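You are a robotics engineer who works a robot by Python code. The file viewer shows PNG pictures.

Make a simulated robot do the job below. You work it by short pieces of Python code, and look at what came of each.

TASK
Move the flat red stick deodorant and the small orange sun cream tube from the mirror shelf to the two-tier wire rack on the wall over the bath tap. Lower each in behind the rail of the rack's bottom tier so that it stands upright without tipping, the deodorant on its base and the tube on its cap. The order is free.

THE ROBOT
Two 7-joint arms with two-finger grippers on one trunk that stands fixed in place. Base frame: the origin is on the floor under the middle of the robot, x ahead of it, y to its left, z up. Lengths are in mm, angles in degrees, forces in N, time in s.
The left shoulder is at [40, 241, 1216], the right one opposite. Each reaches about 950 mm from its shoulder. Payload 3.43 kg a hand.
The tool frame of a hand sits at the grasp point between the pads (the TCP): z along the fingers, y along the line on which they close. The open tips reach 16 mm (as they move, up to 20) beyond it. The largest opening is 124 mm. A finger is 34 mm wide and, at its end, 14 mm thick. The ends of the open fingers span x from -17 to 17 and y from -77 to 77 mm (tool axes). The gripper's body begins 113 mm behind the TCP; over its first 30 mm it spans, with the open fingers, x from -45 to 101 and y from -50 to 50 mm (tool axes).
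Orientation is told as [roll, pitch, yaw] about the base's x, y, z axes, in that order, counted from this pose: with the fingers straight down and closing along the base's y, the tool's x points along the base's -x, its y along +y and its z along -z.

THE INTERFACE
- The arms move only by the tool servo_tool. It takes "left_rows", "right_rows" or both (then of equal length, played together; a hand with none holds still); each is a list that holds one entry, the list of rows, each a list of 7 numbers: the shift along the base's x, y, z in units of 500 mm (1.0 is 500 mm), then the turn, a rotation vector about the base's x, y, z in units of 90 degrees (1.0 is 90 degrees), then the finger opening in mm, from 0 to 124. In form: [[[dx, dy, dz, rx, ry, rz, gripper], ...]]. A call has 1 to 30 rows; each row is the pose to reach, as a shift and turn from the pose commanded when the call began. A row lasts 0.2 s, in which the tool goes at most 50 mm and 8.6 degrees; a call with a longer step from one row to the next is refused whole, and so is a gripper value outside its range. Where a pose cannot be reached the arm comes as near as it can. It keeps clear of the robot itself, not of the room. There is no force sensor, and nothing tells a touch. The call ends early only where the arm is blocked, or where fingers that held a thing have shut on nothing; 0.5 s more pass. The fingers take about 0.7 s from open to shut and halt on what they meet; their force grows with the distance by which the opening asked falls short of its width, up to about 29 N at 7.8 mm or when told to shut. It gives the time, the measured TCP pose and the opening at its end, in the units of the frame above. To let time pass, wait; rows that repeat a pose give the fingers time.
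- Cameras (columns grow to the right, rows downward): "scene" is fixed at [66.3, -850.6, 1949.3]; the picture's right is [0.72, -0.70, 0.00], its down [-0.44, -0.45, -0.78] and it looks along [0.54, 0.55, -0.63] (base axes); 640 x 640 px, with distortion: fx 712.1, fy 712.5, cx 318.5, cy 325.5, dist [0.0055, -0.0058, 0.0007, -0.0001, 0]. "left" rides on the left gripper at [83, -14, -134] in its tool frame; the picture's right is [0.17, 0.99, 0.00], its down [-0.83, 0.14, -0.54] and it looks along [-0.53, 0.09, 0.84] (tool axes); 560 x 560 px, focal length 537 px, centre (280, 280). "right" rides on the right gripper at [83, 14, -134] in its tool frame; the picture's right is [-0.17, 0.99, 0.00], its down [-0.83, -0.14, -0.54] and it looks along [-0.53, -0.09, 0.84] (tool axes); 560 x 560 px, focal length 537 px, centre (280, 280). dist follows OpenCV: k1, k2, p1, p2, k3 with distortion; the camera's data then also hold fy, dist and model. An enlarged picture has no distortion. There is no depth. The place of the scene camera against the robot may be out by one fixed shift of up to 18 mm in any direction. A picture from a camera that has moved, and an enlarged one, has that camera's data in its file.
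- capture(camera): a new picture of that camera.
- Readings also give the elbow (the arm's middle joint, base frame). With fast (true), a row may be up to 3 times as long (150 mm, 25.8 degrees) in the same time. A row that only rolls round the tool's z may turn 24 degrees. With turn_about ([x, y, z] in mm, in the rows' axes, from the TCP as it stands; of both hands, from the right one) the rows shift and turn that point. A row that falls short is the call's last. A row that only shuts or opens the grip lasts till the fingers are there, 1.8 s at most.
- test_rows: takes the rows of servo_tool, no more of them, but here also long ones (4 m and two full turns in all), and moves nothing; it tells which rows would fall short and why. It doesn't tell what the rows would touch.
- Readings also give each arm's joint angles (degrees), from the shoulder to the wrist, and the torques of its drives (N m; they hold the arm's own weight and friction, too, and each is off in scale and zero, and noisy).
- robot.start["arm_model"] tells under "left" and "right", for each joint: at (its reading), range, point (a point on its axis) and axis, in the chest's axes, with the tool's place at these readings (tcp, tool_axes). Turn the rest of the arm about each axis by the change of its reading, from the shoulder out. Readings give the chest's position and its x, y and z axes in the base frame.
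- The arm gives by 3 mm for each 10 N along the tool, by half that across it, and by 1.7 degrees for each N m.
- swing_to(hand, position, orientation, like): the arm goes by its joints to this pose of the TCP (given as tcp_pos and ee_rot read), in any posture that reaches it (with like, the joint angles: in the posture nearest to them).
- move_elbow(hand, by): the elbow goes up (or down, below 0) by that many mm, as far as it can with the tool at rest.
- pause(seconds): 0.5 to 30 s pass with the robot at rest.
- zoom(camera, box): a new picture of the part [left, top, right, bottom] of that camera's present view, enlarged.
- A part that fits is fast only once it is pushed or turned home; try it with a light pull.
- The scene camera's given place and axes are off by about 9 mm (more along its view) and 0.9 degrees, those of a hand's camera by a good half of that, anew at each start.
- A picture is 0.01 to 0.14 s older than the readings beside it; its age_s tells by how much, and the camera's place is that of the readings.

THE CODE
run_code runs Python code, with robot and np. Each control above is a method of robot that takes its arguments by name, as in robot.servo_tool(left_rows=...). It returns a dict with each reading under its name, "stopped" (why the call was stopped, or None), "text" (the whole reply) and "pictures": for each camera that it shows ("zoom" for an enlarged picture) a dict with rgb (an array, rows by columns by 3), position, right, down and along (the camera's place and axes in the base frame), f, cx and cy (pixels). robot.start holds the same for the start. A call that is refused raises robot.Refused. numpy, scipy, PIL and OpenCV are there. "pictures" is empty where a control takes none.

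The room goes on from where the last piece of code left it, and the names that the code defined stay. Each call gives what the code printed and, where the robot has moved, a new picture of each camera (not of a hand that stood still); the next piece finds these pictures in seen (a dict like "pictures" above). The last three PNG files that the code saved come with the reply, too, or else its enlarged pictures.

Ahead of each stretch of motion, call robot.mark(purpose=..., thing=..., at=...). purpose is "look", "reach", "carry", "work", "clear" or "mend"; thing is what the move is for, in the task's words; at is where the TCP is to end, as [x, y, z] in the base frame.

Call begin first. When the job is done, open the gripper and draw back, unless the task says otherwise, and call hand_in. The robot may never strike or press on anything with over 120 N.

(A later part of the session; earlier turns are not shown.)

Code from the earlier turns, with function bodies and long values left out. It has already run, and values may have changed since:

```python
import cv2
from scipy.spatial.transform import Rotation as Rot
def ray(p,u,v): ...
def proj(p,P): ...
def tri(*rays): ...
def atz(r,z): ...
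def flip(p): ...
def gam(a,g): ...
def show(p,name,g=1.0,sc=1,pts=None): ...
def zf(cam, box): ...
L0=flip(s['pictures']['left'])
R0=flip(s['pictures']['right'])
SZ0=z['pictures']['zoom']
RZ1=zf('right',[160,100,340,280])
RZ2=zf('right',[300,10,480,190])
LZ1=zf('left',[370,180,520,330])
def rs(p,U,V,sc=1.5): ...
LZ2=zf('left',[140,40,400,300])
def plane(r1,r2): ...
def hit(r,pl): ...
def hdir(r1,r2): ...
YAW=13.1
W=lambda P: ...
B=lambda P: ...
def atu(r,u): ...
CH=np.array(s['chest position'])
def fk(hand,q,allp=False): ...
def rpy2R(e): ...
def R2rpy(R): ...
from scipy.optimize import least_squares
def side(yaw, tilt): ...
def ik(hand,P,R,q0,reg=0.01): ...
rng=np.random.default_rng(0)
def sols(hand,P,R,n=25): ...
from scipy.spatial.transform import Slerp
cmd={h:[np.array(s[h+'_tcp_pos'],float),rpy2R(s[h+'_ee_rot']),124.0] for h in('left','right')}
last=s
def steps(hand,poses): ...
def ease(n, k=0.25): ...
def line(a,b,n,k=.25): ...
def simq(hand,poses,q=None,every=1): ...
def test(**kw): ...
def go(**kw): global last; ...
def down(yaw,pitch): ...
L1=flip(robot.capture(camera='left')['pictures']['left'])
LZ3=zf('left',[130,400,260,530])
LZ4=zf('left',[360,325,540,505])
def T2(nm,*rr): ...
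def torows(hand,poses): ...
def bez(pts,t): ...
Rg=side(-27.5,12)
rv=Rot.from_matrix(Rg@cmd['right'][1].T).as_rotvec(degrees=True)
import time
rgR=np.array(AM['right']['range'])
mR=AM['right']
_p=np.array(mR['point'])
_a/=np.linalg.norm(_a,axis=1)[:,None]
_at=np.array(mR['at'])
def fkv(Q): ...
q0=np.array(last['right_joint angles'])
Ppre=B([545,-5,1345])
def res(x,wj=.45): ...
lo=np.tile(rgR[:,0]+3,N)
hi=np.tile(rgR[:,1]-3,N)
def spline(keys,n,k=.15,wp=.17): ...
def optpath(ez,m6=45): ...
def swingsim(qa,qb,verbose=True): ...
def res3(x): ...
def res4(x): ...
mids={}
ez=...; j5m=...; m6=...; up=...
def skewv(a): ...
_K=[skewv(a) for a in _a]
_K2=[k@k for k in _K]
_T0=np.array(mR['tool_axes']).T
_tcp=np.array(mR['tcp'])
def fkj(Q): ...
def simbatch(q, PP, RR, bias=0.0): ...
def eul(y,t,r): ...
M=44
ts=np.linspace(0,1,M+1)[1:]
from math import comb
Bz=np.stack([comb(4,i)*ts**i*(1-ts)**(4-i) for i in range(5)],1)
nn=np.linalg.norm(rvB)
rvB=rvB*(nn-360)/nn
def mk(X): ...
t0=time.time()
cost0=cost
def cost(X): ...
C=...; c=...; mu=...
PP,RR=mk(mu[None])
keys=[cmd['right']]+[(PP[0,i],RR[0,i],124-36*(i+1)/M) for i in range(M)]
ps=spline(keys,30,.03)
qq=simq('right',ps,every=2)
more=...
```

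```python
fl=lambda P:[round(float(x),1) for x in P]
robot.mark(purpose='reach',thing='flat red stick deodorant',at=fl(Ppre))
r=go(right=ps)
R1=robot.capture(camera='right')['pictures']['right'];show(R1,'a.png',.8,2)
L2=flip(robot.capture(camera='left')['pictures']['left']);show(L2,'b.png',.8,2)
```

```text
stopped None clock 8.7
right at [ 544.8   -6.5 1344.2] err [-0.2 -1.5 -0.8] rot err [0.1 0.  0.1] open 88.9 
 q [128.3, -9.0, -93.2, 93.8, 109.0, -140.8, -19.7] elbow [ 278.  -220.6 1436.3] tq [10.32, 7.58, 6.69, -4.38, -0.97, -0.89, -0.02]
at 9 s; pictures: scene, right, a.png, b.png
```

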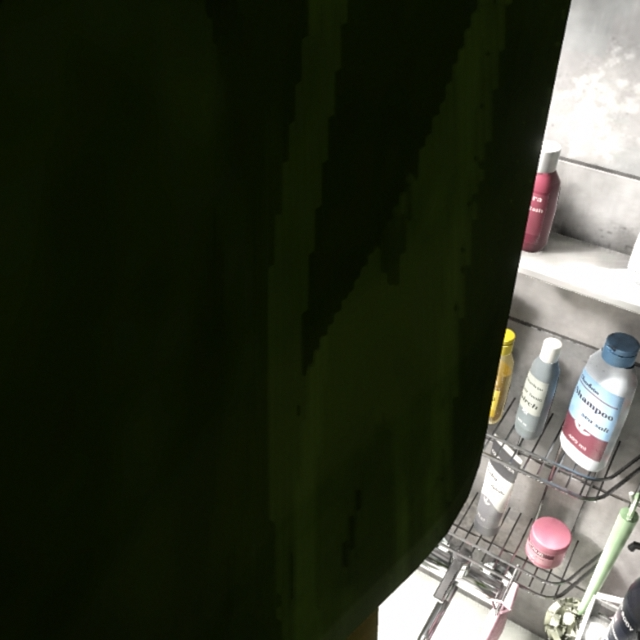

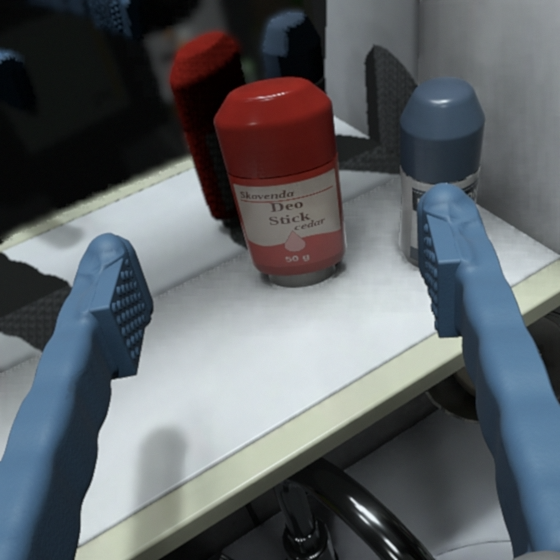

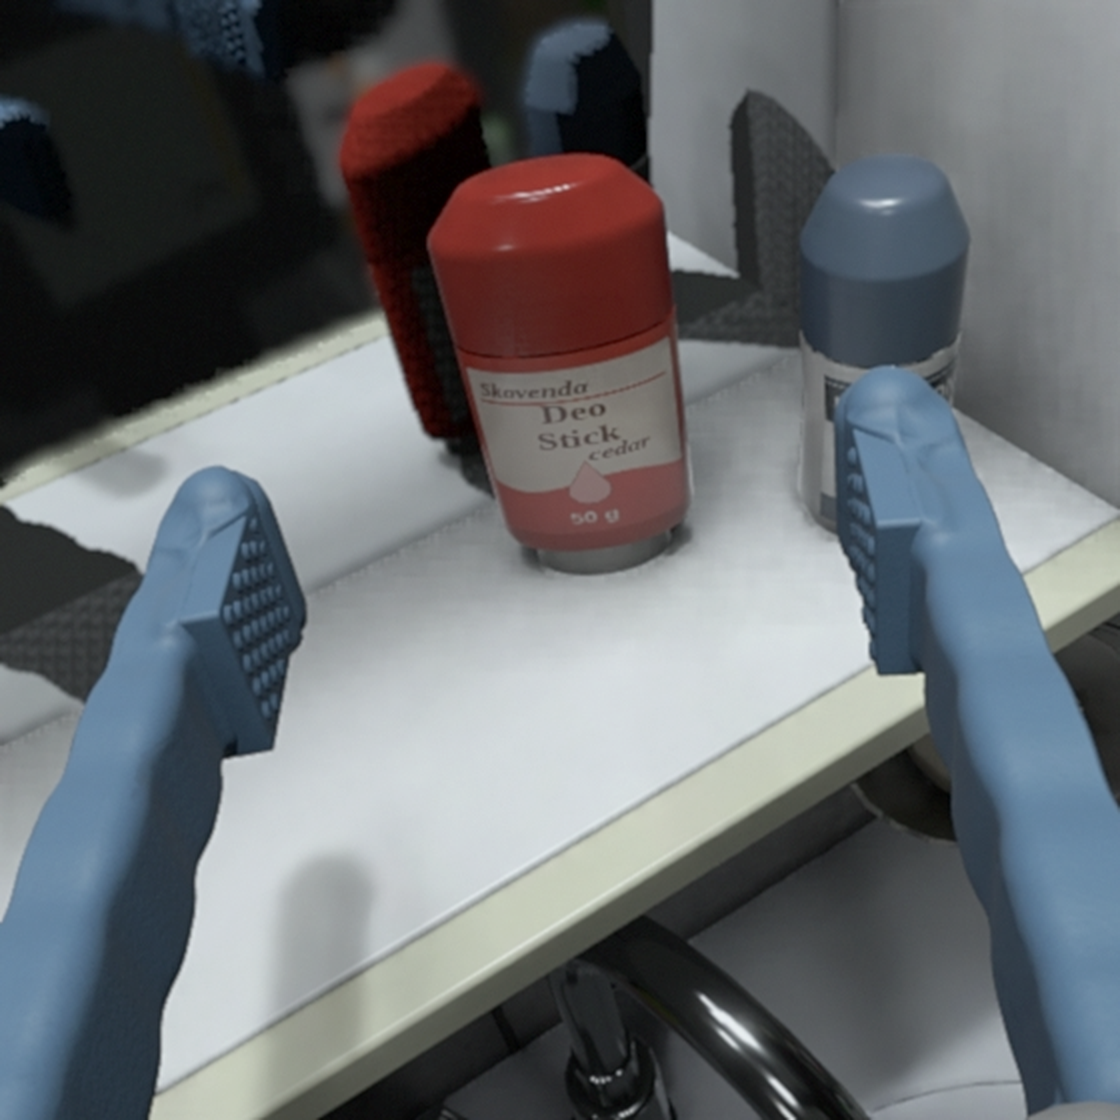

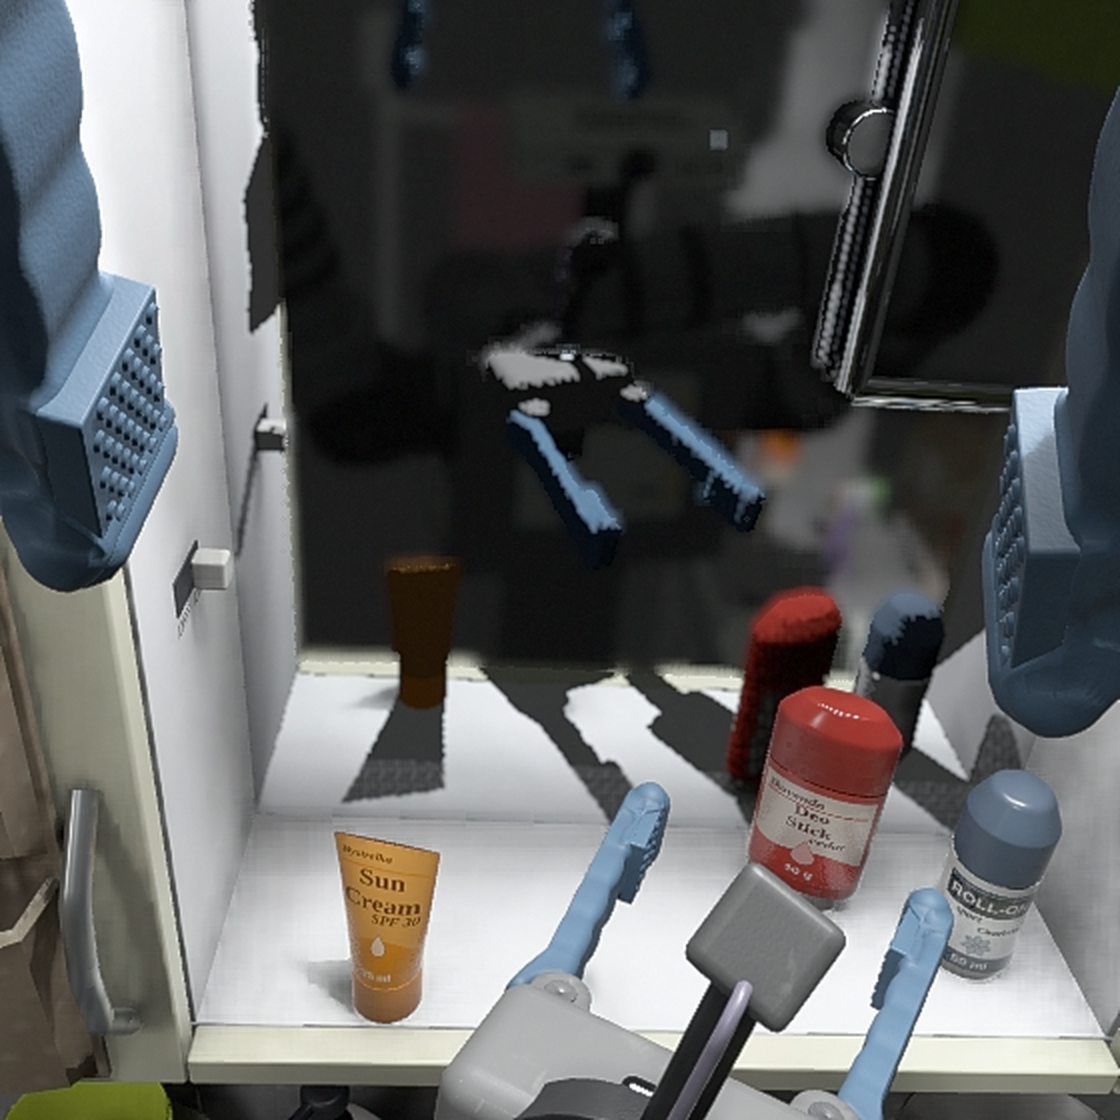

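```python
zr=lambda box: robot.zoom(camera='right',box=box)['pictures']['zoom']
RZ4=zr([170,65,400,295]);show(RZ4,'a.png',.8,2)
LZ6=zf('left',[290,370,480,560]);show(LZ6,'b.png',1,2)
st1=last
```

```text
at 9 s; pictures: a.png, b.png
```

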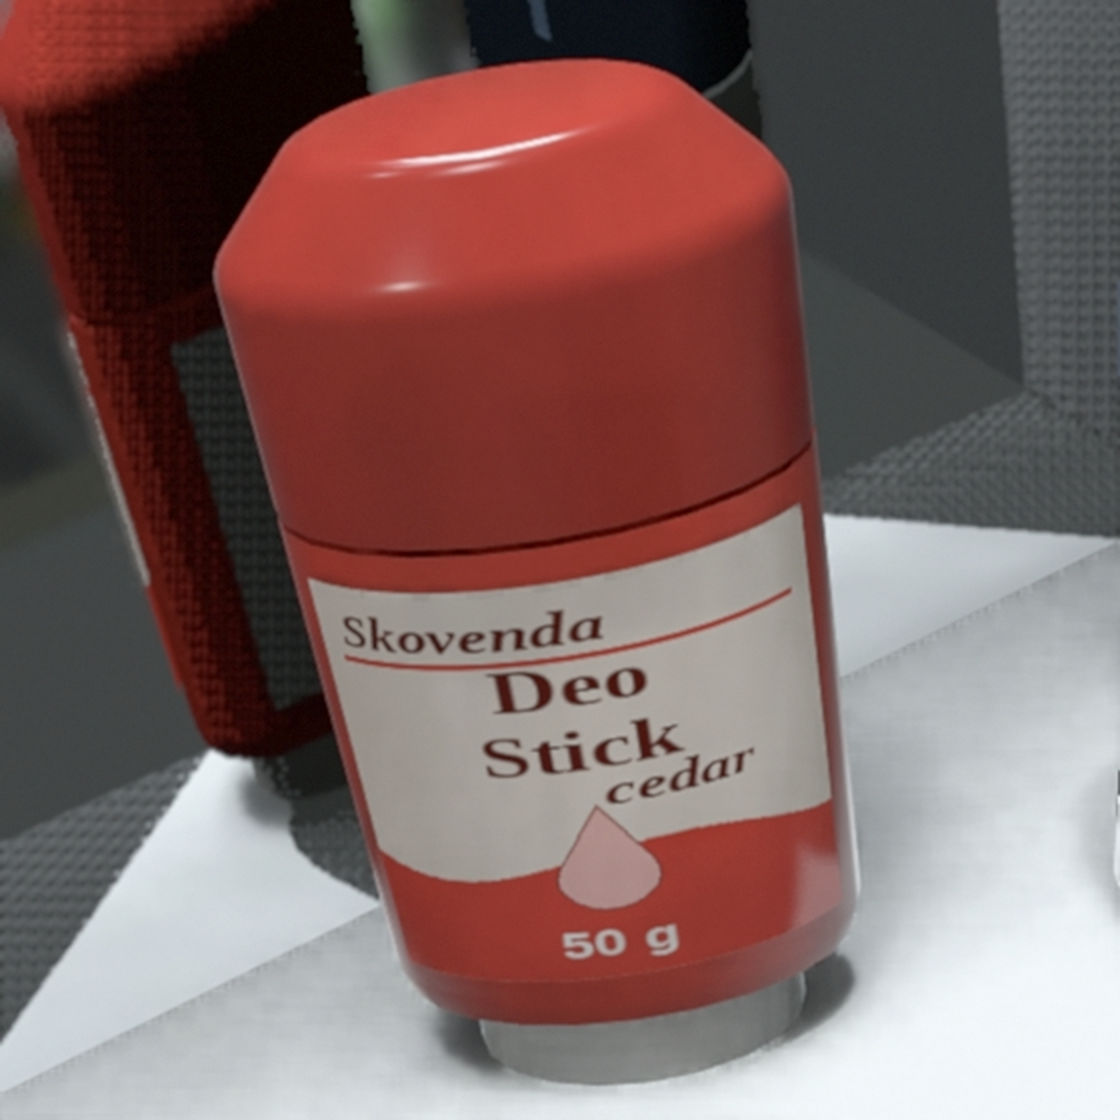

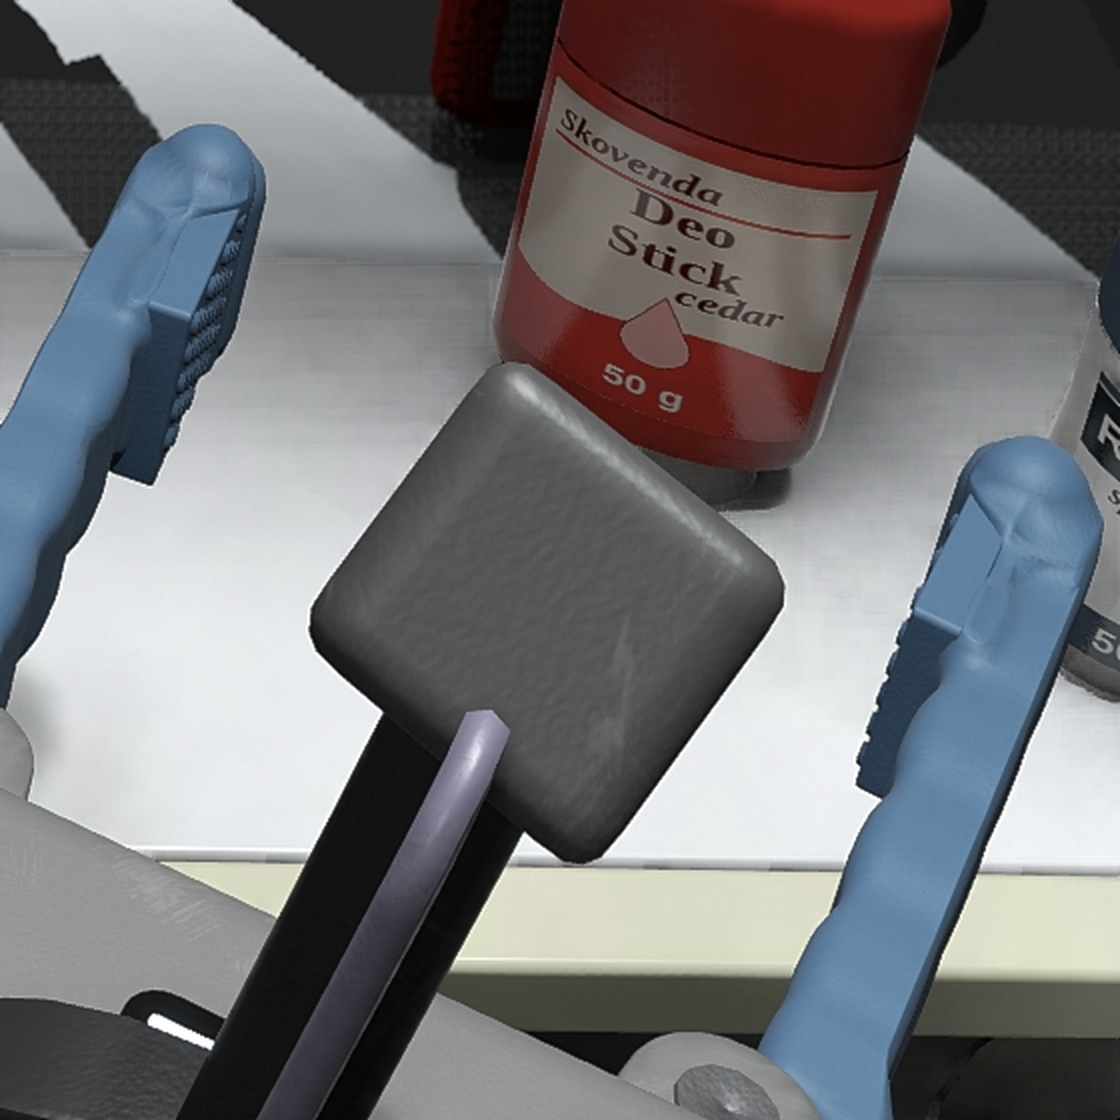

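```python
views={'L0':'left','L1':'left','R0':'right','R1':'right','S':'scene'}
obs=[]
def O(nm,view,p,U,V,sc,sig=1.5): obs.append((nm,view,p,(U+.5)/sc-.5,(V+.5)/sc-.5,max(sig/sc/p['f'],0.0005)))
for nm,a,b,c in [('lineL',(127,403),(152,418),(347,658)),('lineR',(389,437),(460,531),(791,590)),('TL',(112,357),(151,361),(308,577)),('TR',(398,391),(489,483),(801,503)),('drop',(263,526),(268,595),(597,806)),('BR',(413,553),(434,672),(831,799))]:
    O(nm,'L0',LZ2,*a,2);O(nm,'L1',LZ4,*b,2);O(nm,'R1',RZ4,*c,2)
O('flower','L0',LZ2,712,677,2);O('flower','L1',LZ4,794,922,2)
O('shc','L0',LZ2,1022,811,2,3);O('shc','L1',L1,1103,1041,2,3)
for nm,a,b in [('railBL',(467,347),(133,403)),('flBL',(424,437),(148,483)),('w1',(559,393),(247,426)),('w2',(626,377),(297,402)),('w3',(692,357),(345,376)),('tile',(564,583),(364,588))]:
    O(nm,'L0',LZ1,*a,1.5,3);O(nm,'R0',RZ1,*b,1.5,3)
O('sinkc','L0',L0,971,1023,2);O('sinkc','R0',R0,528,835,2)
O('drain','L0',L0,1077,1038,2);O('drain','R0',R0,775,843,2)
for nm,a,b in [('scrub',(428,387),(521,386)),('cTL',(296,152),(270,126)),('cTR',(361,210),(481,108)),('leaf',(276,312),(327,488)),('hook',(351,463),(599,571))]:
    O(nm,'S',SZ0,*a,1,2);O(nm,'R0',RZ2,*b,1.5,3)
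padobs=[('R1',R1,219,620,1,-1),('R1',R1,876,527,1,1),('R1',R1,271,748,-1,-1),('R1',R1,878,672,-1,1),('L1',LZ6,193,315,1,-1),('L1',LZ6,917,613,1,1),('L1',LZ6,152,485,-1,-1),('L1',LZ6,857,786,-1,1)]
Pt1=np.array(st1['right_tcp_pos']);Rt1=rpy2R(st1['right_ee_rot'])
lobs=[('shelf','L0',LZ2,0,1064,2),('shelf','L0',LZ2,1020,811,2),('shelf','L0',L0,0,643,2),('shelf','L1',LZ3,0,729,1.5),('shelf','L1',LZ6,1110,874,2),('shelf','R1',R1,160,1092,2),('shelf','R1',R1,1115,520,2),('door','L0',LZ1,95,405,1.5),('door','L0',LZ1,735,241,1.5),('door','R0',RZ1,0,142,1.5),('door','R0',RZ1,262,28,1.5),('door','R0',R0,95,363,2)]
cams=['left','right','scene']
def corr(p,m,dv=None):
    A=np.stack([p['right'],p['down'],p['along']],1);q=dict(p)
    d=m[:6]+(0 if dv is None else dv)
    q['position']=np.array(p['position'])+A@d[:3];A=A@Rot.from_rotvec(d[3:],degrees=True).as_matrix()
    q['right'],q['down'],q['along']=A.T;q['f']=p['f']*(1+m[6])
    if 'fy' in p:q['fy']=p['fy']*(1+m[6])
    return q
def BA():
    global MT,DV,PT
    names=sorted({o[0] for o in obs});vs=list(views);lines=sorted({l[0] for l in lobs})
    P0=[tri(*[ray(o[2],o[3],o[4]) for o in obs if o[0]==n])[0] for n in names]
    def un(x):
        m=dict(zip(cams,x[:21].reshape(3,7)));k=21+6*len(vs);dv=dict(zip(vs,x[21:k].reshape(-1,6)))
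        pt=dict(zip(names,x[k:k+3*len(names)].reshape(-1,3)));k+=3*len(names)
        return m,dv,pt,x[k:k+3],x[k+3],dict(zip(lines,x[k+4:].reshape(-1,2)))
    def f(x):
        m,dv,pt,pad,yw,ln=un(x);r=[]
        for nm,v,p,u,vv,sg in obs: r+=list((proj(corr(p,m[views[v]],dv[v]),pt[nm])-[u,vv])/p['f']/sg)
        for v,p,U,V,sx,sy in padobs: r+=list((proj(corr(p,m[views[v]],dv[v] if v!='R1' else None),Pt1+Rt1@(pad*[sx,sy,1]))-[U/2-.25,V/2-.25])/(1.5 if v=='R1' else 2.5))
        a=np.radians(yw);uu=np.array([np.cos(a),np.sin(a),0]);ww=np.array([-np.sin(a),np.cos(a),0])
        for nm,v,p,U,V,sc in lobs:
            o_,d=rs(corr(p,m[views[v]],dv[v]),U,V,sc);n=np.cross(d,ww);n/=np.linalg.norm(n)
            r.append(n@(o_-uu*ln[nm][0]-[0,0,ln[nm][1]])/.5)
        for c in cams: r+=list(m[c]/(np.array([3,3,4,.35,.35,.35,.003])*(2.5 if c=='scene' else 1)))
        for v in vs: r+=list(dv[v]/[.6,.6,.6,.08,.08,.08])
        return np.array(r)
    x0=np.r_[np.zeros(21+6*len(vs)),np.ravel(P0),[16,45,-20],13.1,np.ravel([[570,1230]]*len(lines))]
    o_=least_squares(f,x0,x_scale='jac',loss='soft_l1');MT,DV,PT,pad,yw,ln=un(o_.x)
    print('chi2',(o_.fun**2).sum(),len(o_.fun)-len(x0),'pad',pad,'yaw',yw,ln)
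    for c in cams: print(c,np.round(MT[c],3).tolist())
    for n in names: print(n,W(PT[n]))
BA()
```

```text
chi2 50.68685477049231 53 pad [ 11.9  43.5 -18.4] yaw 13.53334533970843 {'door': array([ 552.5, 1220.3]), 'shelf': array([ 571.1, 1230.8])}
left [2.388, 4.491, 7.062, 0.065, 0.042, 0.013, 0.001]
right [0.472, -4.653, -1.491, -0.189, -0.057, -0.506, -0.001]
scene [0.912, 0.892, 1.089, 0.396, 0.355, -0.758, 0.001]
BR [ 633.3  -81.2 1270. ]
TL [ 656.2  -35.9 1309.1]
TR [ 633.  -81. 1309.]
cTL [ 667.9 -673.1 1124.2]
cTR [ 637.1 -727.7 1127.1]
drain [ 358.  -659.5  240.2]
drop [ 638.   -55.2 1279.9]
flBL [ 703.6 -397.6  922.9]
flower [ 599.3 -128.5 1257.6]
hook [ 580.5 -774.8  964.7]
leaf [ 637.4 -692.4 1001.6]
lineL [ 653.1  -36.8 1300.4]
lineR [ 632.7  -78.7 1299.6]
railBL [ 703.3 -398.2  962.7]
scrub [ 652. -799.  984.]
shc [ 567.2 -180.1 1238. ]
sinkc [ 372.1 -308.6  860. ]
tile [ 705.2 -476.9  809.8]
w1 [ 705.2 -437.8  924.5]
w2 [ 704.9 -457.6  924.5]
w3 [ 705.4 -477.6  924.9]
at 9 s; pictures: none, as the robot has not moved
```

```python
def cv_(p,v): return corr(p,MT[views[v]],DV[v])
cR=lambda p: corr(p,MT['right'])
a2,a4,b4=cv_(LZ2,'L0'),cv_(LZ4,'L1'),cv_(RZ4,'R1')
T2('top centre',rs(a2,229,128,2),rs(a4,384,166,2),rs(b4,485,113,2))
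T2('rollon top',rs(a2,733,258,2),rs(a4,928,433,2),rs(cv_(R1,'R1'),888,180,2))
def ring(c,z,a,b,yaw,n=2.,m=240):
    t=np.linspace(0,2*np.pi,m);y=np.radians(yaw)
    X=b*np.sign(np.cos(t))*np.abs(np.cos(t))**(2/n);Y=a*np.sign(np.sin(t))*np.abs(np.sin(t))**(2/n)
    return B(np.c_[c[0]+X*np.cos(y)-Y*np.sin(y),c[1]+X*np.sin(y)+Y*np.cos(y),np.full(m,z)])
def dhull(p,P3,pts,sc):
    h=cv2.convexHull(((proj(p,P3)+.5)*sc-.5).astype(np.float32))
    return [cv2.pointPolygonTest(h,(float(u),float(v)),True) for u,v in pts]
base_o=[(a2,[(216,650),(245,672),(285,682),(330,684),(375,679),(402,665)]),(a4,[(116,730),(150,765),(200,792),(260,809),(310,812),(350,802)]),(b4,[(484,1045),(520,1072),(600,1084),(680,1076),(750,1052),(800,1012)])]
seam_o=[(a2,[(105,325),(150,355),(220,374),(300,382),(370,376),(412,356)]),(a4,[(153,322),(200,370),(280,415),(370,446),(460,459),(515,451)]),(b4,[(287,531),(350,549),(440,553),(540,544),(650,521),(750,486),(808,449)])]
side_o=[(a2,[(76,190),(103,322),(160,570),(411,215),(420,350),(438,590)]),(a4,[(180,190),(152,318),(86,620),(565,305),(523,445),(428,740)]),(b4,[(217,285),(281,525),(398,950),(793,200),(815,443),(858,890)])]
def f(x):
    c=x[:2];zb,zs,a,b,ab,bb,n,yw=x[2:];r=[]
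    for p,q in base_o: r+=dhull(p,ring(c,zb,ab,bb,yw,n),q,2)
    for p,q in seam_o: r+=dhull(p,ring(c,zs,a,b,yw,n),q,2)
    for p,q in side_o: r+=dhull(p,np.r_[ring(c,zb,a,b,yw,n),ring(c,zb+120,a,b,yw,n)],q,2)
    d=W(PT['drop']);r.append(10*((c-d[:2])@[np.cos(np.radians(yw)),np.sin(np.radians(yw))]-b))
    return np.array(r)
x0=np.array([651,-62,1236,1314,28.5,15,21,11,2.3,-27.2])
o_=least_squares(lambda d:f(x0+d-1),np.ones(10),diff_step=1e-2);deo=x0+o_.x-1;print(deo,np.std(o_.fun))
a3=cv_(LZ3,'L1');zb=deo[2]
tb=[(300,660),(320,692),(355,713),(405,722),(450,715),(490,694),(518,655)]
def f2(x): return np.r_[dhull(a3,ring(x[:2],zb,x[2],x[2],0),tb,1.5),dhull(a3,np.r_[ring(x[:2],zb,x[2],x[2],0),ring(x[:2],zb+20,x[2],x[2],0)],[(295,560),(297,630),(526,540),(522,630)],1.5)]
x0=np.array([590,130,15.]);o_=least_squares(lambda d:f2(x0+d-1),np.ones(3),diff_step=1e-2);tub=x0+o_.x-1;print('tube',tub,np.std(o_.fun))
for zz in range(1315,1345,5):
    a=W(atz(rs(a3,238,101),zz));b=W(atz(rs(a3,582,173),zz));print(zz,(a+b)/2,np.linalg.norm(a-b).round(1),np.degrees(np.arctan2(-(a-b)[0],(a-b)[1])).round(1))
print('mirror',W(atz(rs(b4,190,995,2),zb)),W(atz(rs(b4,980,610,2),zb)))
```

```text
top centre [ 650.8  -61.5 1351.8] [0.3, 0.7, 0.8]
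rollon top [ 619.2 -134.7 1334.2] [0.7, 1.2, 0.7]
[ 649.8  -61.3 1235.4 1313.7   27.7   13.2   20.1   11.8    2.   -26.9] 1.705798648267856
tube [583.3 133.4  15. ] 1.1922892032433832
1315 [ 593.7  134.7 1315. ] 44.9 -13.0
1320 [ 588.8  134.2 1320. ] 44.2 -13.0
1325 [ 583.9  133.6 1325. ] 43.5 -13.0
1330 [ 579.   133.1 1330. ] 42.8 -13.0
1335 [ 574.1  132.5 1335. ] 42.1 -13.0
1340 [ 569.2  132.  1340. ] 41.4 -13.0
mirror [ 689.8  -16.5 1235.4] [ 689.8 -140.9 1235.4]
at 9 s; pictures: none, as the robot has not moved
```

```python
def nvec(y): return np.array([np.cos(np.radians(y)),np.sin(np.radians(y)),0])
Rd=side(-26.5,10);deoC=np.array([650.3,-61.4,1235.4])
Pg=deoC+[0,0,73]-4*nvec(-26.5)
a=cmd['right'];sl=Slerp([0,1],Rot.from_matrix([a[1],Rd]))
ps=[(bez([a[0],B(Pg-60*nvec(-26.5)+[0,0,12]),B(Pg)],t),sl(min(1,t*1.6)).as_matrix(),max(70,88-18*t*2.2)) for t in ease(8,.35)]
print(steps('right',ps).max(0));test(right=ps)
robot.mark(purpose='reach',thing='flat red stick deodorant',at=fl(B(Pg)))
r=go(right=ps)
R2=robot.capture(camera='right')['pictures']['right']
Pt=np.array(r['right_tcp_pos']);Rt=rpy2R(r['right_ee_rot'])
show(cR(R2),'a.png',.8,2,np.r_[ring(deoC,1313.7,27.7,13.2,-27,m=40),ring(deoC,1235.4,20,11.8,-27,m=30),[B([650.8,-61.5,1351.8])],[PT[k] for k in('TL','TR','drop','lineL','lineR')]])
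LZ7=zf('left',[310,310,550,550]);show(LZ7,'b.png',1,1.5)
```

```text
[23.3  0.7]
every row is in reach
stopped None clock 10.9
right at [ 645.6  -59.  1308.3] err [-1.1  0.6 -0.1] rot err [ 0.1  0.2 -0.1] open 70.6 
 q [114.2, -3.7, -94.2, 86.8, 80.5, -126.4, -39.0] elbow [ 321.7 -266.5 1363.3] tq [13.65, 4.23, 7.74, -3.57, -1.16, -0.78, 0.01]
at 11 s; pictures: scene, right, a.png, b.png
```

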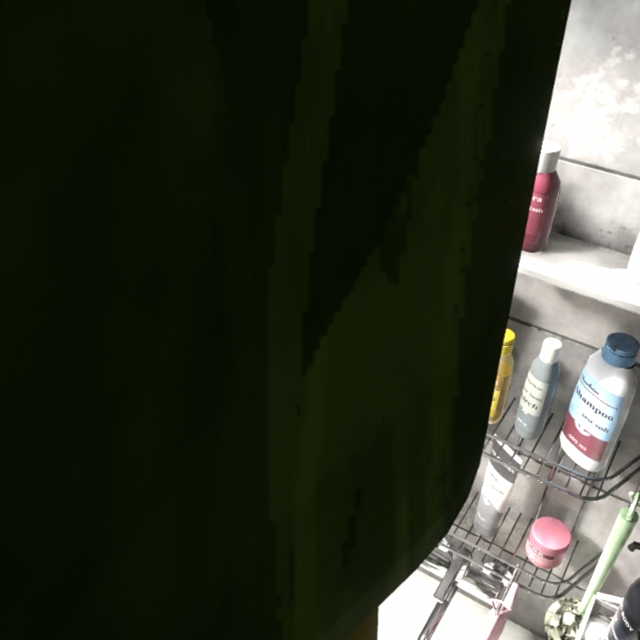

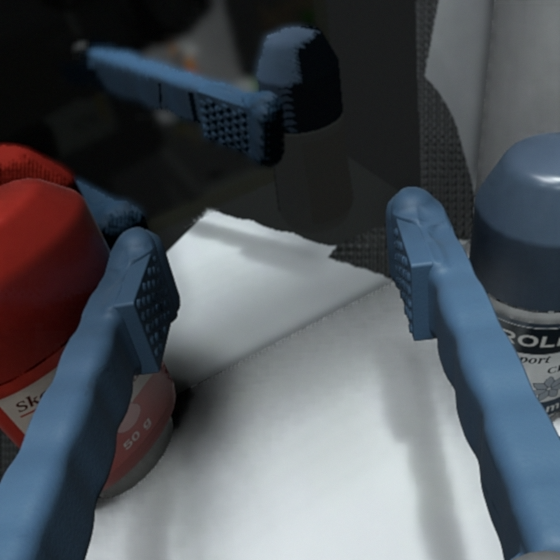

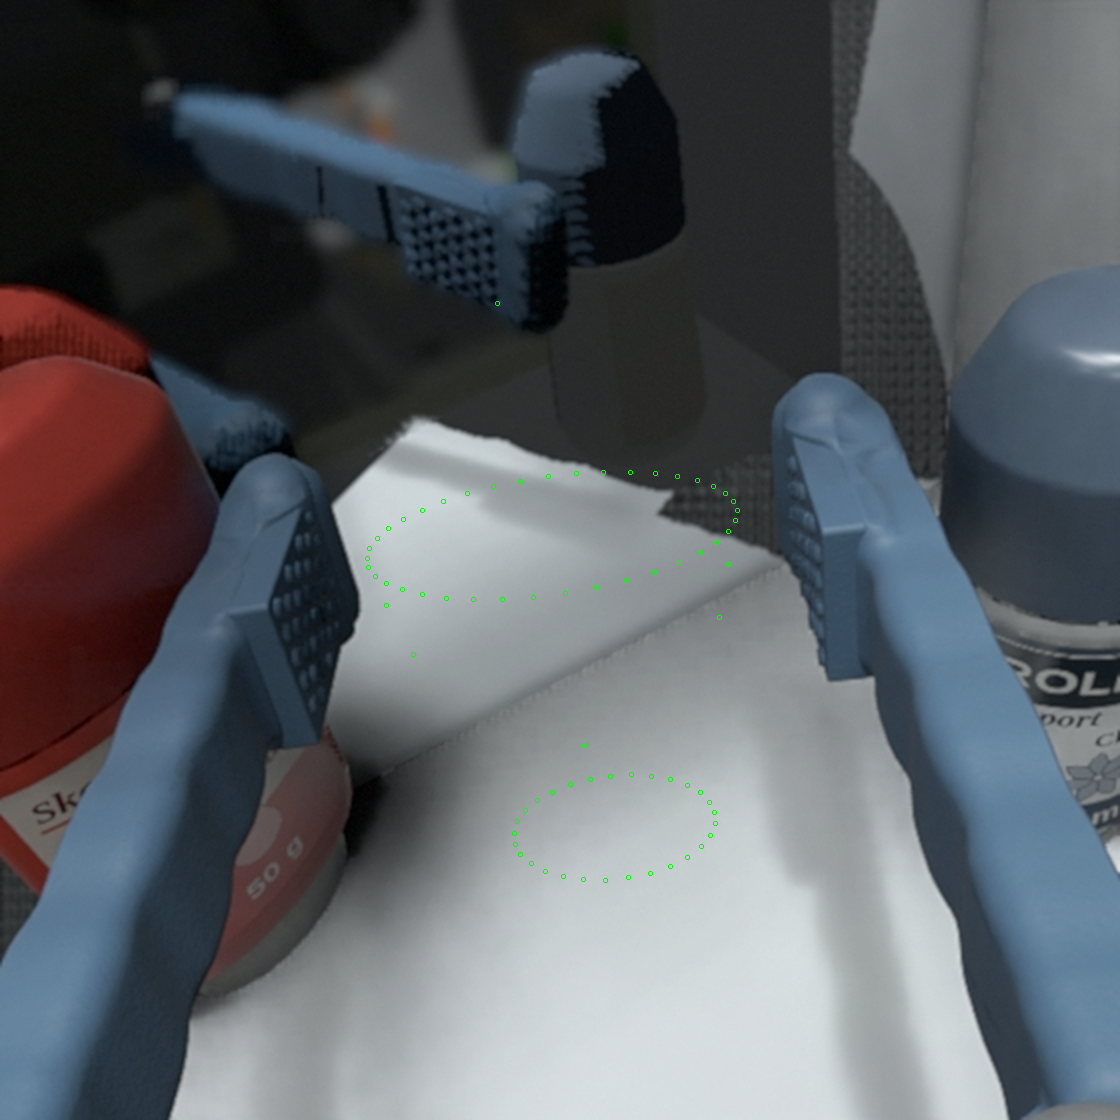

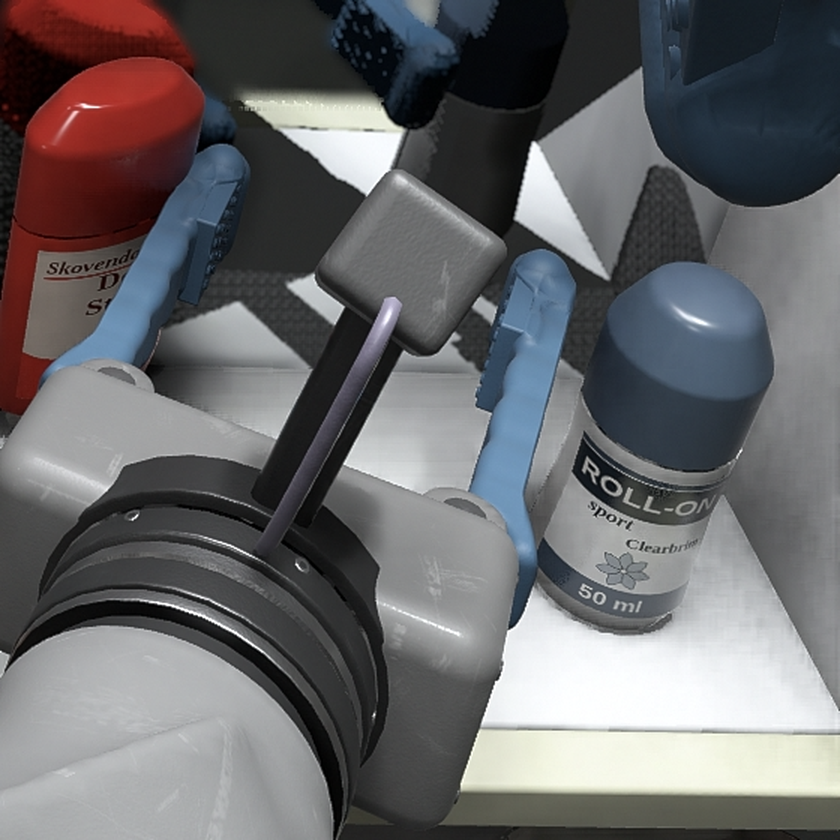

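```python
LZ8=zf('left',[270,300,450,480]);show(LZ8,'a.png',.8,2)
RZ5=zr([0,160,350,510]);show(RZ5,'b.png',.7,2)
L3=flip(robot.capture(camera='left')['pictures']['left']);show(L3,'c.png',.8,2)
print(r['text'])
```

```text
clock: 10.9
left_tcp_pos: [376.7, 182.5, 1564.3]
left_ee_rot: [-0.3, -27.1, 3.1]
left_opening: 123.9
left_joint angles: [164.4, 25.8, -101.3, 68.3, -119.6, 154.5, 163.1]
left_joint torques: [10.1, -3.42, 2.47, -3.81, -0.29, -0.61, 0.06]
left_elbow: [136.3, 372.8, 1539.7]
right_tcp_pos: [642.2, 88.9, 1308.3]
right_ee_rot: [-0.1, 79.8, 166.4]
right_opening: 70.6
right_joint angles: [114.2, -3.7, -94.2, 86.8, 80.5, -126.4, -39.0]
right_joint torques: [13.65, 4.23, 7.74, -3.57, -1.16, -0.78, 0.01]
right_elbow: [373.7, -186.7, 1363.3]
right joints allow a turn about the tool's z of: [260.0, -130.0]
chest position: [0.2, 0.1, 1215.6]
chest axes: [[1.0, 0.0, 0.0], [0.0, 1.0, 0.0], [0.0, 0.0, 1.0]]
at 11 s; pictures: a.png, b.png, c.png
```

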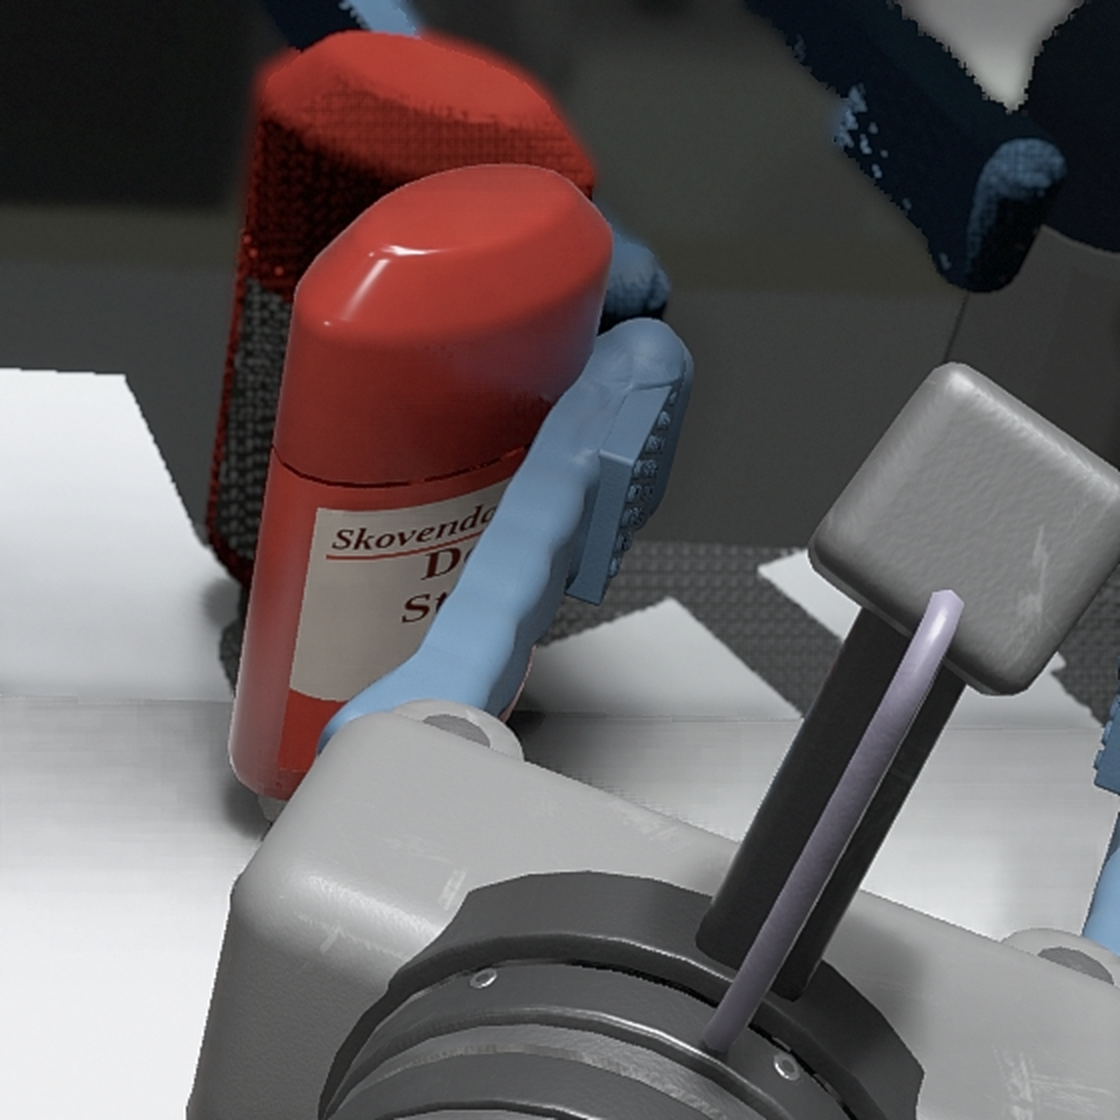

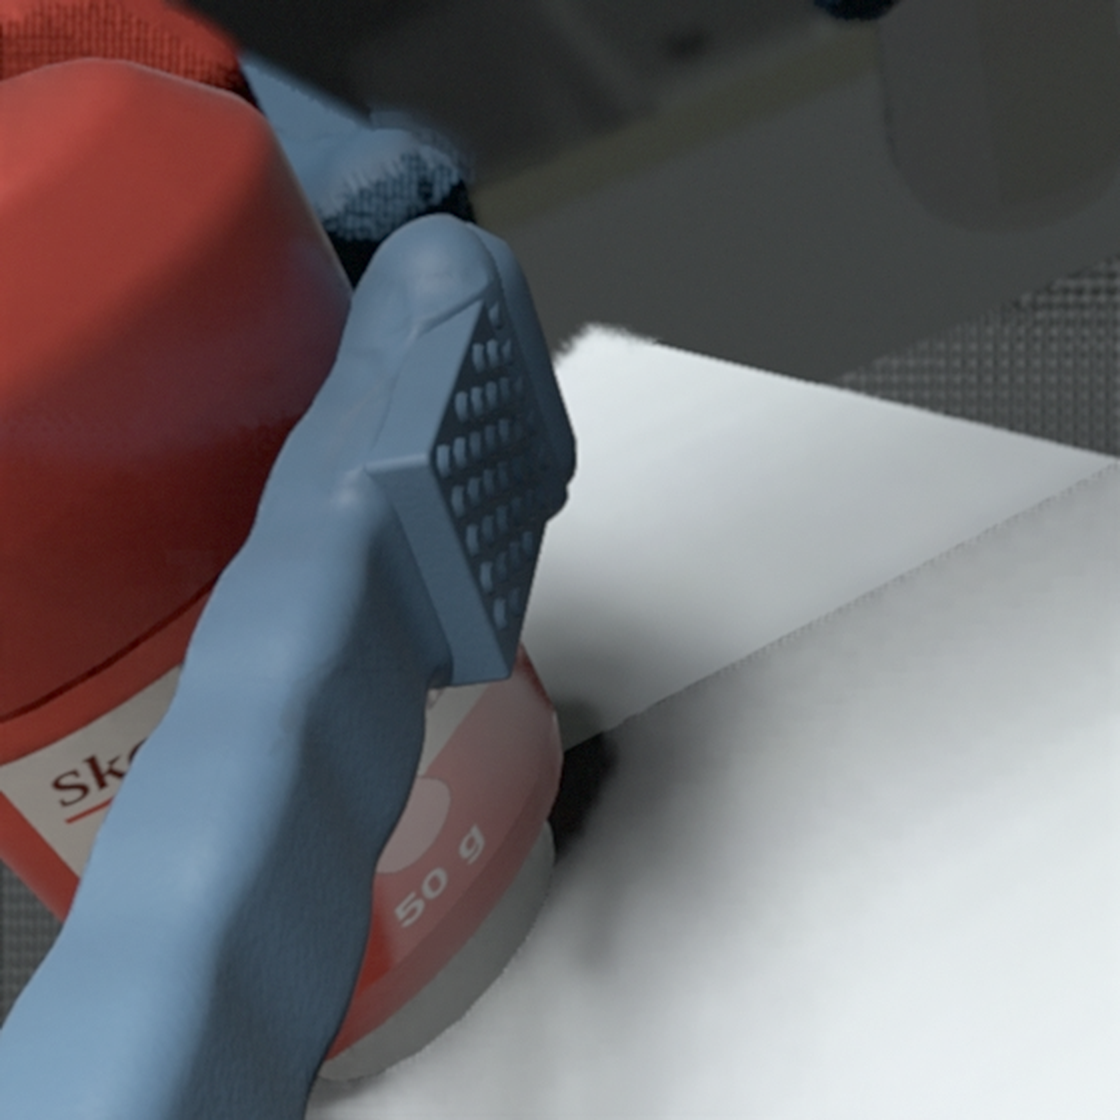

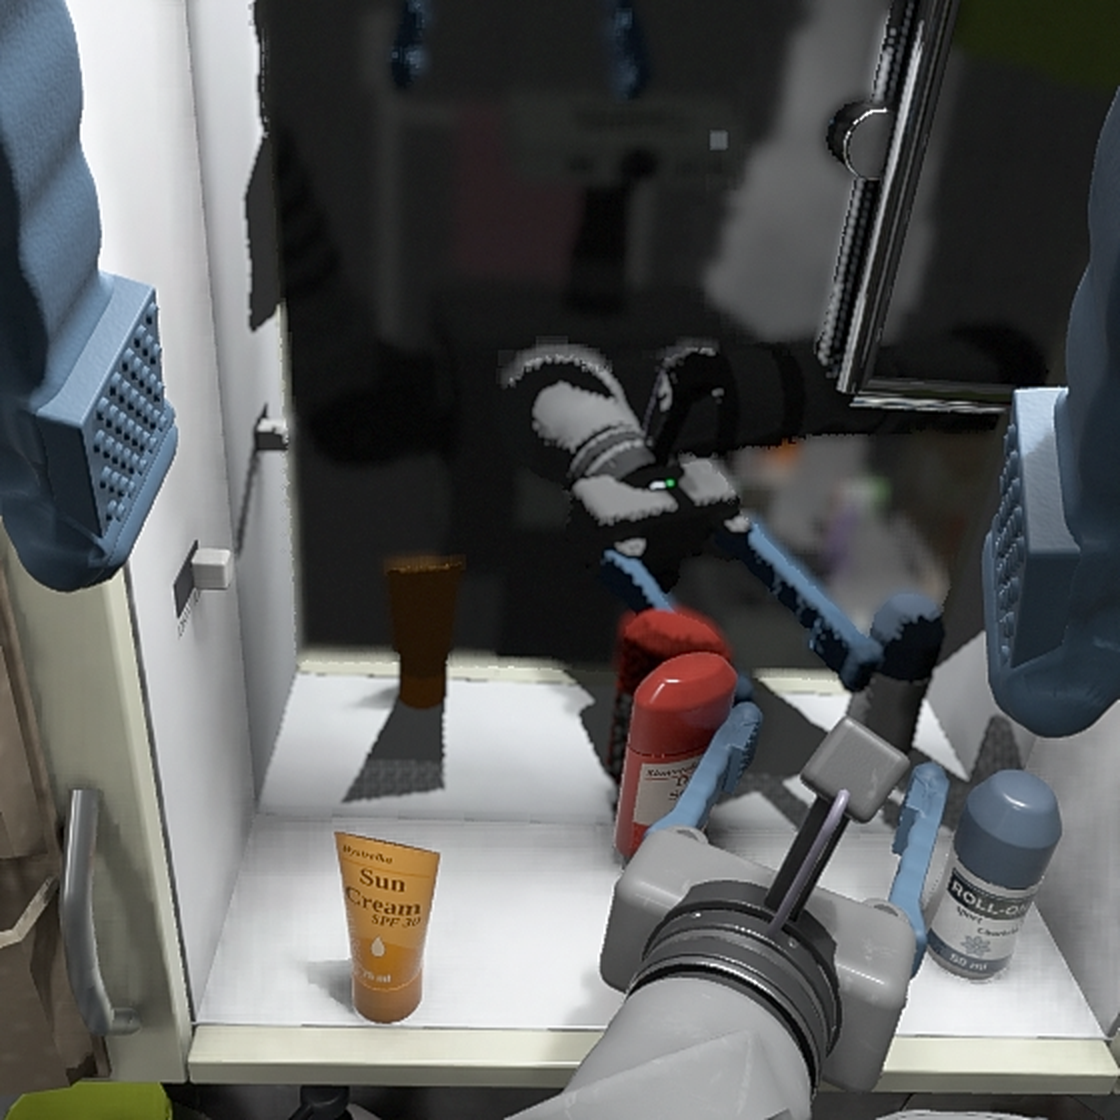

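```python
Rz=lambda y: Rot.from_euler('z',y,degrees=True).as_matrix()
loc={k:Rz(-27).T@(W(PT[k])-deoC) for k in('TL','TR','drop','lineL','lineR','BR')}
def lring(z,a,b,m=200):
    t=np.linspace(0,2*np.pi,m);return np.c_[b*np.cos(t),a*np.sin(t),np.full(m,z)]
def place(x,L): return B(np.atleast_2d(L)@(Rot.from_rotvec([x[4],x[5],0],degrees=True).as_matrix()@Rz(x[3])).T+x[:3])
a8=cv_(LZ8,'L1');b5=cR(RZ5)
def fitdeo(x0,pts,hulls):
    def f(d):
        x=x0+d-1;r=[]
        for k,p,U,V,sc in pts: r+=list((proj(p,place(x,loc[k])[0])+.5)*sc-.5-[U,V])
        for L,p,q,sc in hulls: r+=dhull(p,place(x,L),q,sc)
        return np.array(r)
    o_=least_squares(f,np.ones(6),diff_step=1e-2);x=x0+o_.x-1;print('deo pose',x,'rms',np.std(o_.fun).round(2));return x
seamL=lring(78.3,27.7,13.2);baseL=lring(0,20.1,11.8);bodyL=np.r_[lring(12,27.7,13.2),lring(108,27.7,13.2)]
loc['top']=np.array([0,0,116.4])
xd=fitdeo(np.array([667,0,1235.4,35,0,0]),[('TL',a8,317,508,2),('lineL',a8,326,556,2),('lineL',b5,68,822,2),('top',a8,476,208,2)],[(seamL,a8,[(274,450),(300,472),(350,483),(420,482),(480,468),(520,452)],2),(seamL,b5,[(3,722),(80,684),(150,638),(210,588)],2),(baseL,b5,[(340,1081),(400,1062),(470,1010),(530,935),(553,870)],2),(bodyL,a8,[(295,300),(272,448),(230,740),(611,250),(601,325)],2),(bodyL,b5,[(350,285),(553,705),(30,880)],2)])
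pp=W(place(xd,bodyL));print('max u',pp[:,0].max())
tl=(place(xd,seamL)-Pt)@Rt;i=tl[:,1].argmax();print('nearest in tool frame',tl[i])
print('mirror',W(atz(rs(b5,700,685,2),1235.4)),W(atz(rs(b5,1000,528,2),1235.4)))
show(a8,'a.png',.8,2,place(xd,np.r_[seamL[::5],baseL[::6],[loc['top']]]))
```

```text
deo pose [ 674.4    5.  1232.5   27.7    0.3    0.1] rms 2.79
max u 692.0332319351457
nearest in tool frame [  4.4 -50.3  11.5]
mirror [ 688.2  -39.1 1235.4] [ 688.7  -86.7 1235.4]
at 11 s; pictures: a.png
```

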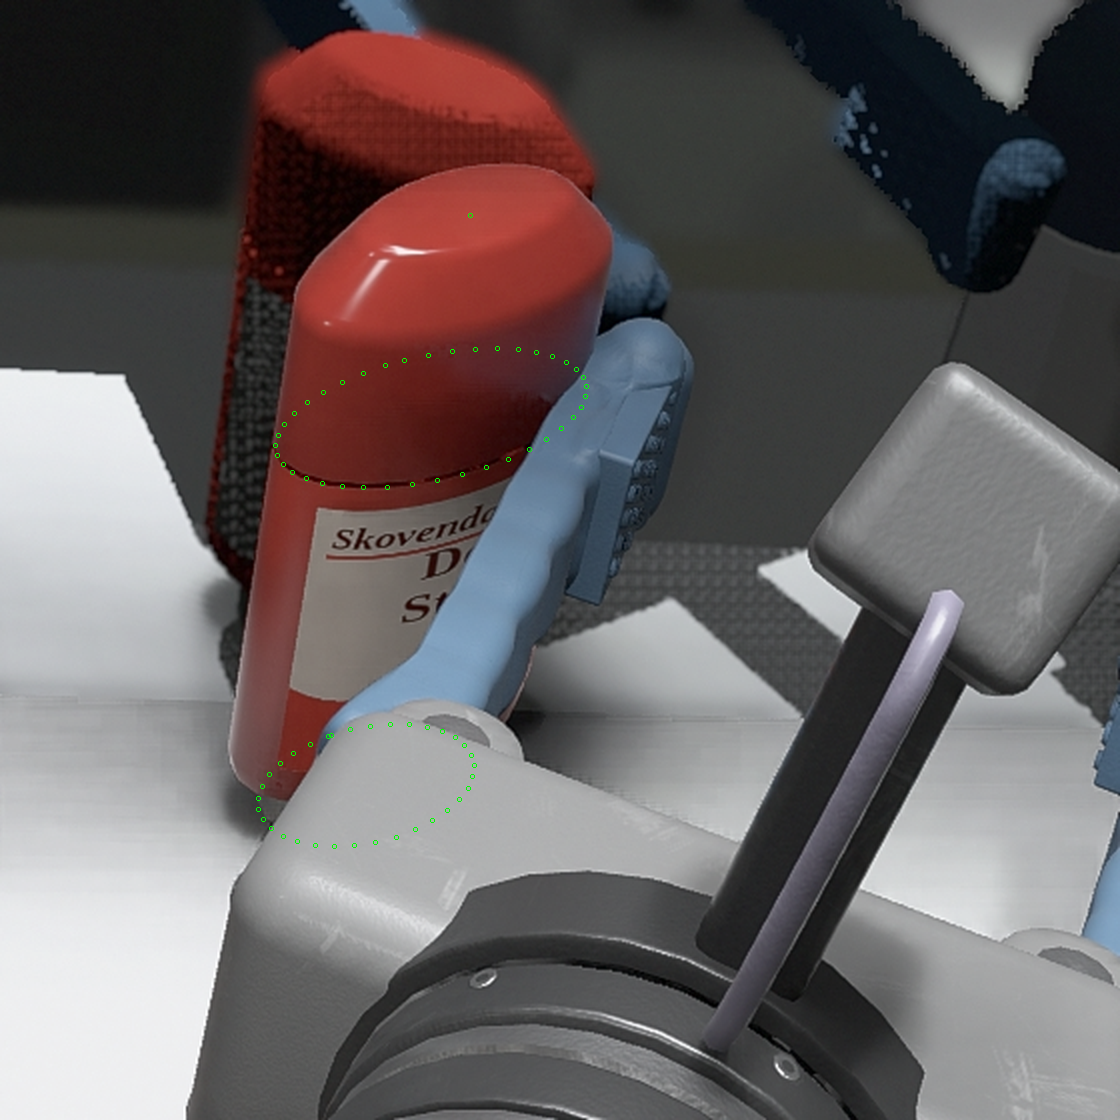

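```python
views['R2']='right'
O('flower','R2',R2,1108,775,2,4)
for nm,a,b in [('n_lineL',(326,556),(68,822)),('padB',(635,465),(428,460)),('padF',(672,388),(484,302)),('padBB',(600,604),(509,679)),('padO',(600,453),(364,467))]:
    O(nm,'L1',LZ8,*a,2,3);O(nm,'R2',RZ5,*b,2,3)
lobs+=[('mir','R2',RZ5,700,685,2),('mir','R2',RZ5,1000,528,2),('mir','R1',RZ4,190,995,2),('mir','R1',RZ4,980,610,2),('mir','L1',LZ8,100,699,2),('mir','L1',LZ3,100,51,1.5),('mir','L0',LZ2,520,447,2),('mir','L0',LZ2,70,543,2)]
BA()
for k in('padB','padF','padBB','padO'): print(k,(PT[k]-Pt)@Rt)
print('pad front at 89:',(tri(rs(cv_(R1,'R1'),252,512,2),rs(cv_(LZ6,'L1'),238,209,2))[0]-Pt1)@Rt1,(tri(rs(cv_(R1,'R1'),851,428,2),rs(cv_(LZ6,'L1'),971,492,2))[0]-Pt1)@Rt1)
print('tip',(tri(rs(cv_(RZ5,'R2'),445,215,2),rs(cv_(LZ8,'L1'),652,320,2))[0]-Pt)@Rt)
RZ6=zr([170,60,310,200]);show(RZ6,'a.png',.5,1.5)
RZ7=zr([340,170,520,350]);show(RZ7,'b.png',.6,1.5)
```

```text
chi2 56.71078506601036 66 pad [ 11.9  43.5 -18. ] yaw 13.506348601186378 {'door': array([ 552.6, 1220.6]), 'mir': array([ 685.7, 1239.1]), 'shelf': array([ 571.7, 1230.2])}
left [1.797, 3.712, 6.939, -0.005, 0.159, 0.003, 0.002]
right [0.452, -4.795, -1.252, -0.145, -0.054, -0.463, -0.001]
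scene [0.92, 0.91, 1.102, 0.398, 0.361, -0.748, 0.001]
BR [ 633.4  -81.6 1270.1]
TL [ 656.3  -36.4 1309.2]
TR [ 633.   -81.4 1309.1]
cTL [ 667.7 -673.2 1124.4]
cTR [ 636.9 -727.8 1127.2]
drain [ 355.6 -652.6  259.4]
drop [ 638.1  -55.6 1280. ]
flBL [ 701.  -396.8  926.4]
flower [ 598.8 -128.7 1258.3]
hook [ 580.4 -774.9  964.9]
leaf [ 637.3 -692.5 1001.8]
lineL [ 653.1  -37.2 1300.5]
lineR [ 632.7  -79.1 1299.8]
n_lineL [ 655.8   21.1 1298.5]
padB [ 649.   -20.4 1324.6]
padBB [ 644.8  -18.3 1301.2]
padF [ 672.4  -31.1 1319.9]
padO [ 651.2  -15.5 1324.9]
railBL [ 701.  -397.4  965.8]
scrub [ 651.8 -799.1  984.2]
shc [ 566.7 -180.2 1238.9]
sinkc [ 371.2 -307.9  864.4]
tile [ 701.9 -475.3  815. ]
w1 [ 702.6 -436.7  928.1]
w2 [ 702.2 -456.5  928. ]
w3 [ 702.7 -476.3  928.5]
padB [ 13.5 -36.  -17. ]
padF [ 13.5 -36.9   9.2]
padBB [-10.3 -36.  -17.4]
padO [ 13.7 -41.3 -17.2]
pad front at 89: [ 11.  -47.   12.6] [14.8 46.   5.9]
tip [ 14.1 -45.   28.3]
at 11 s; pictures: a.png, b.png
```

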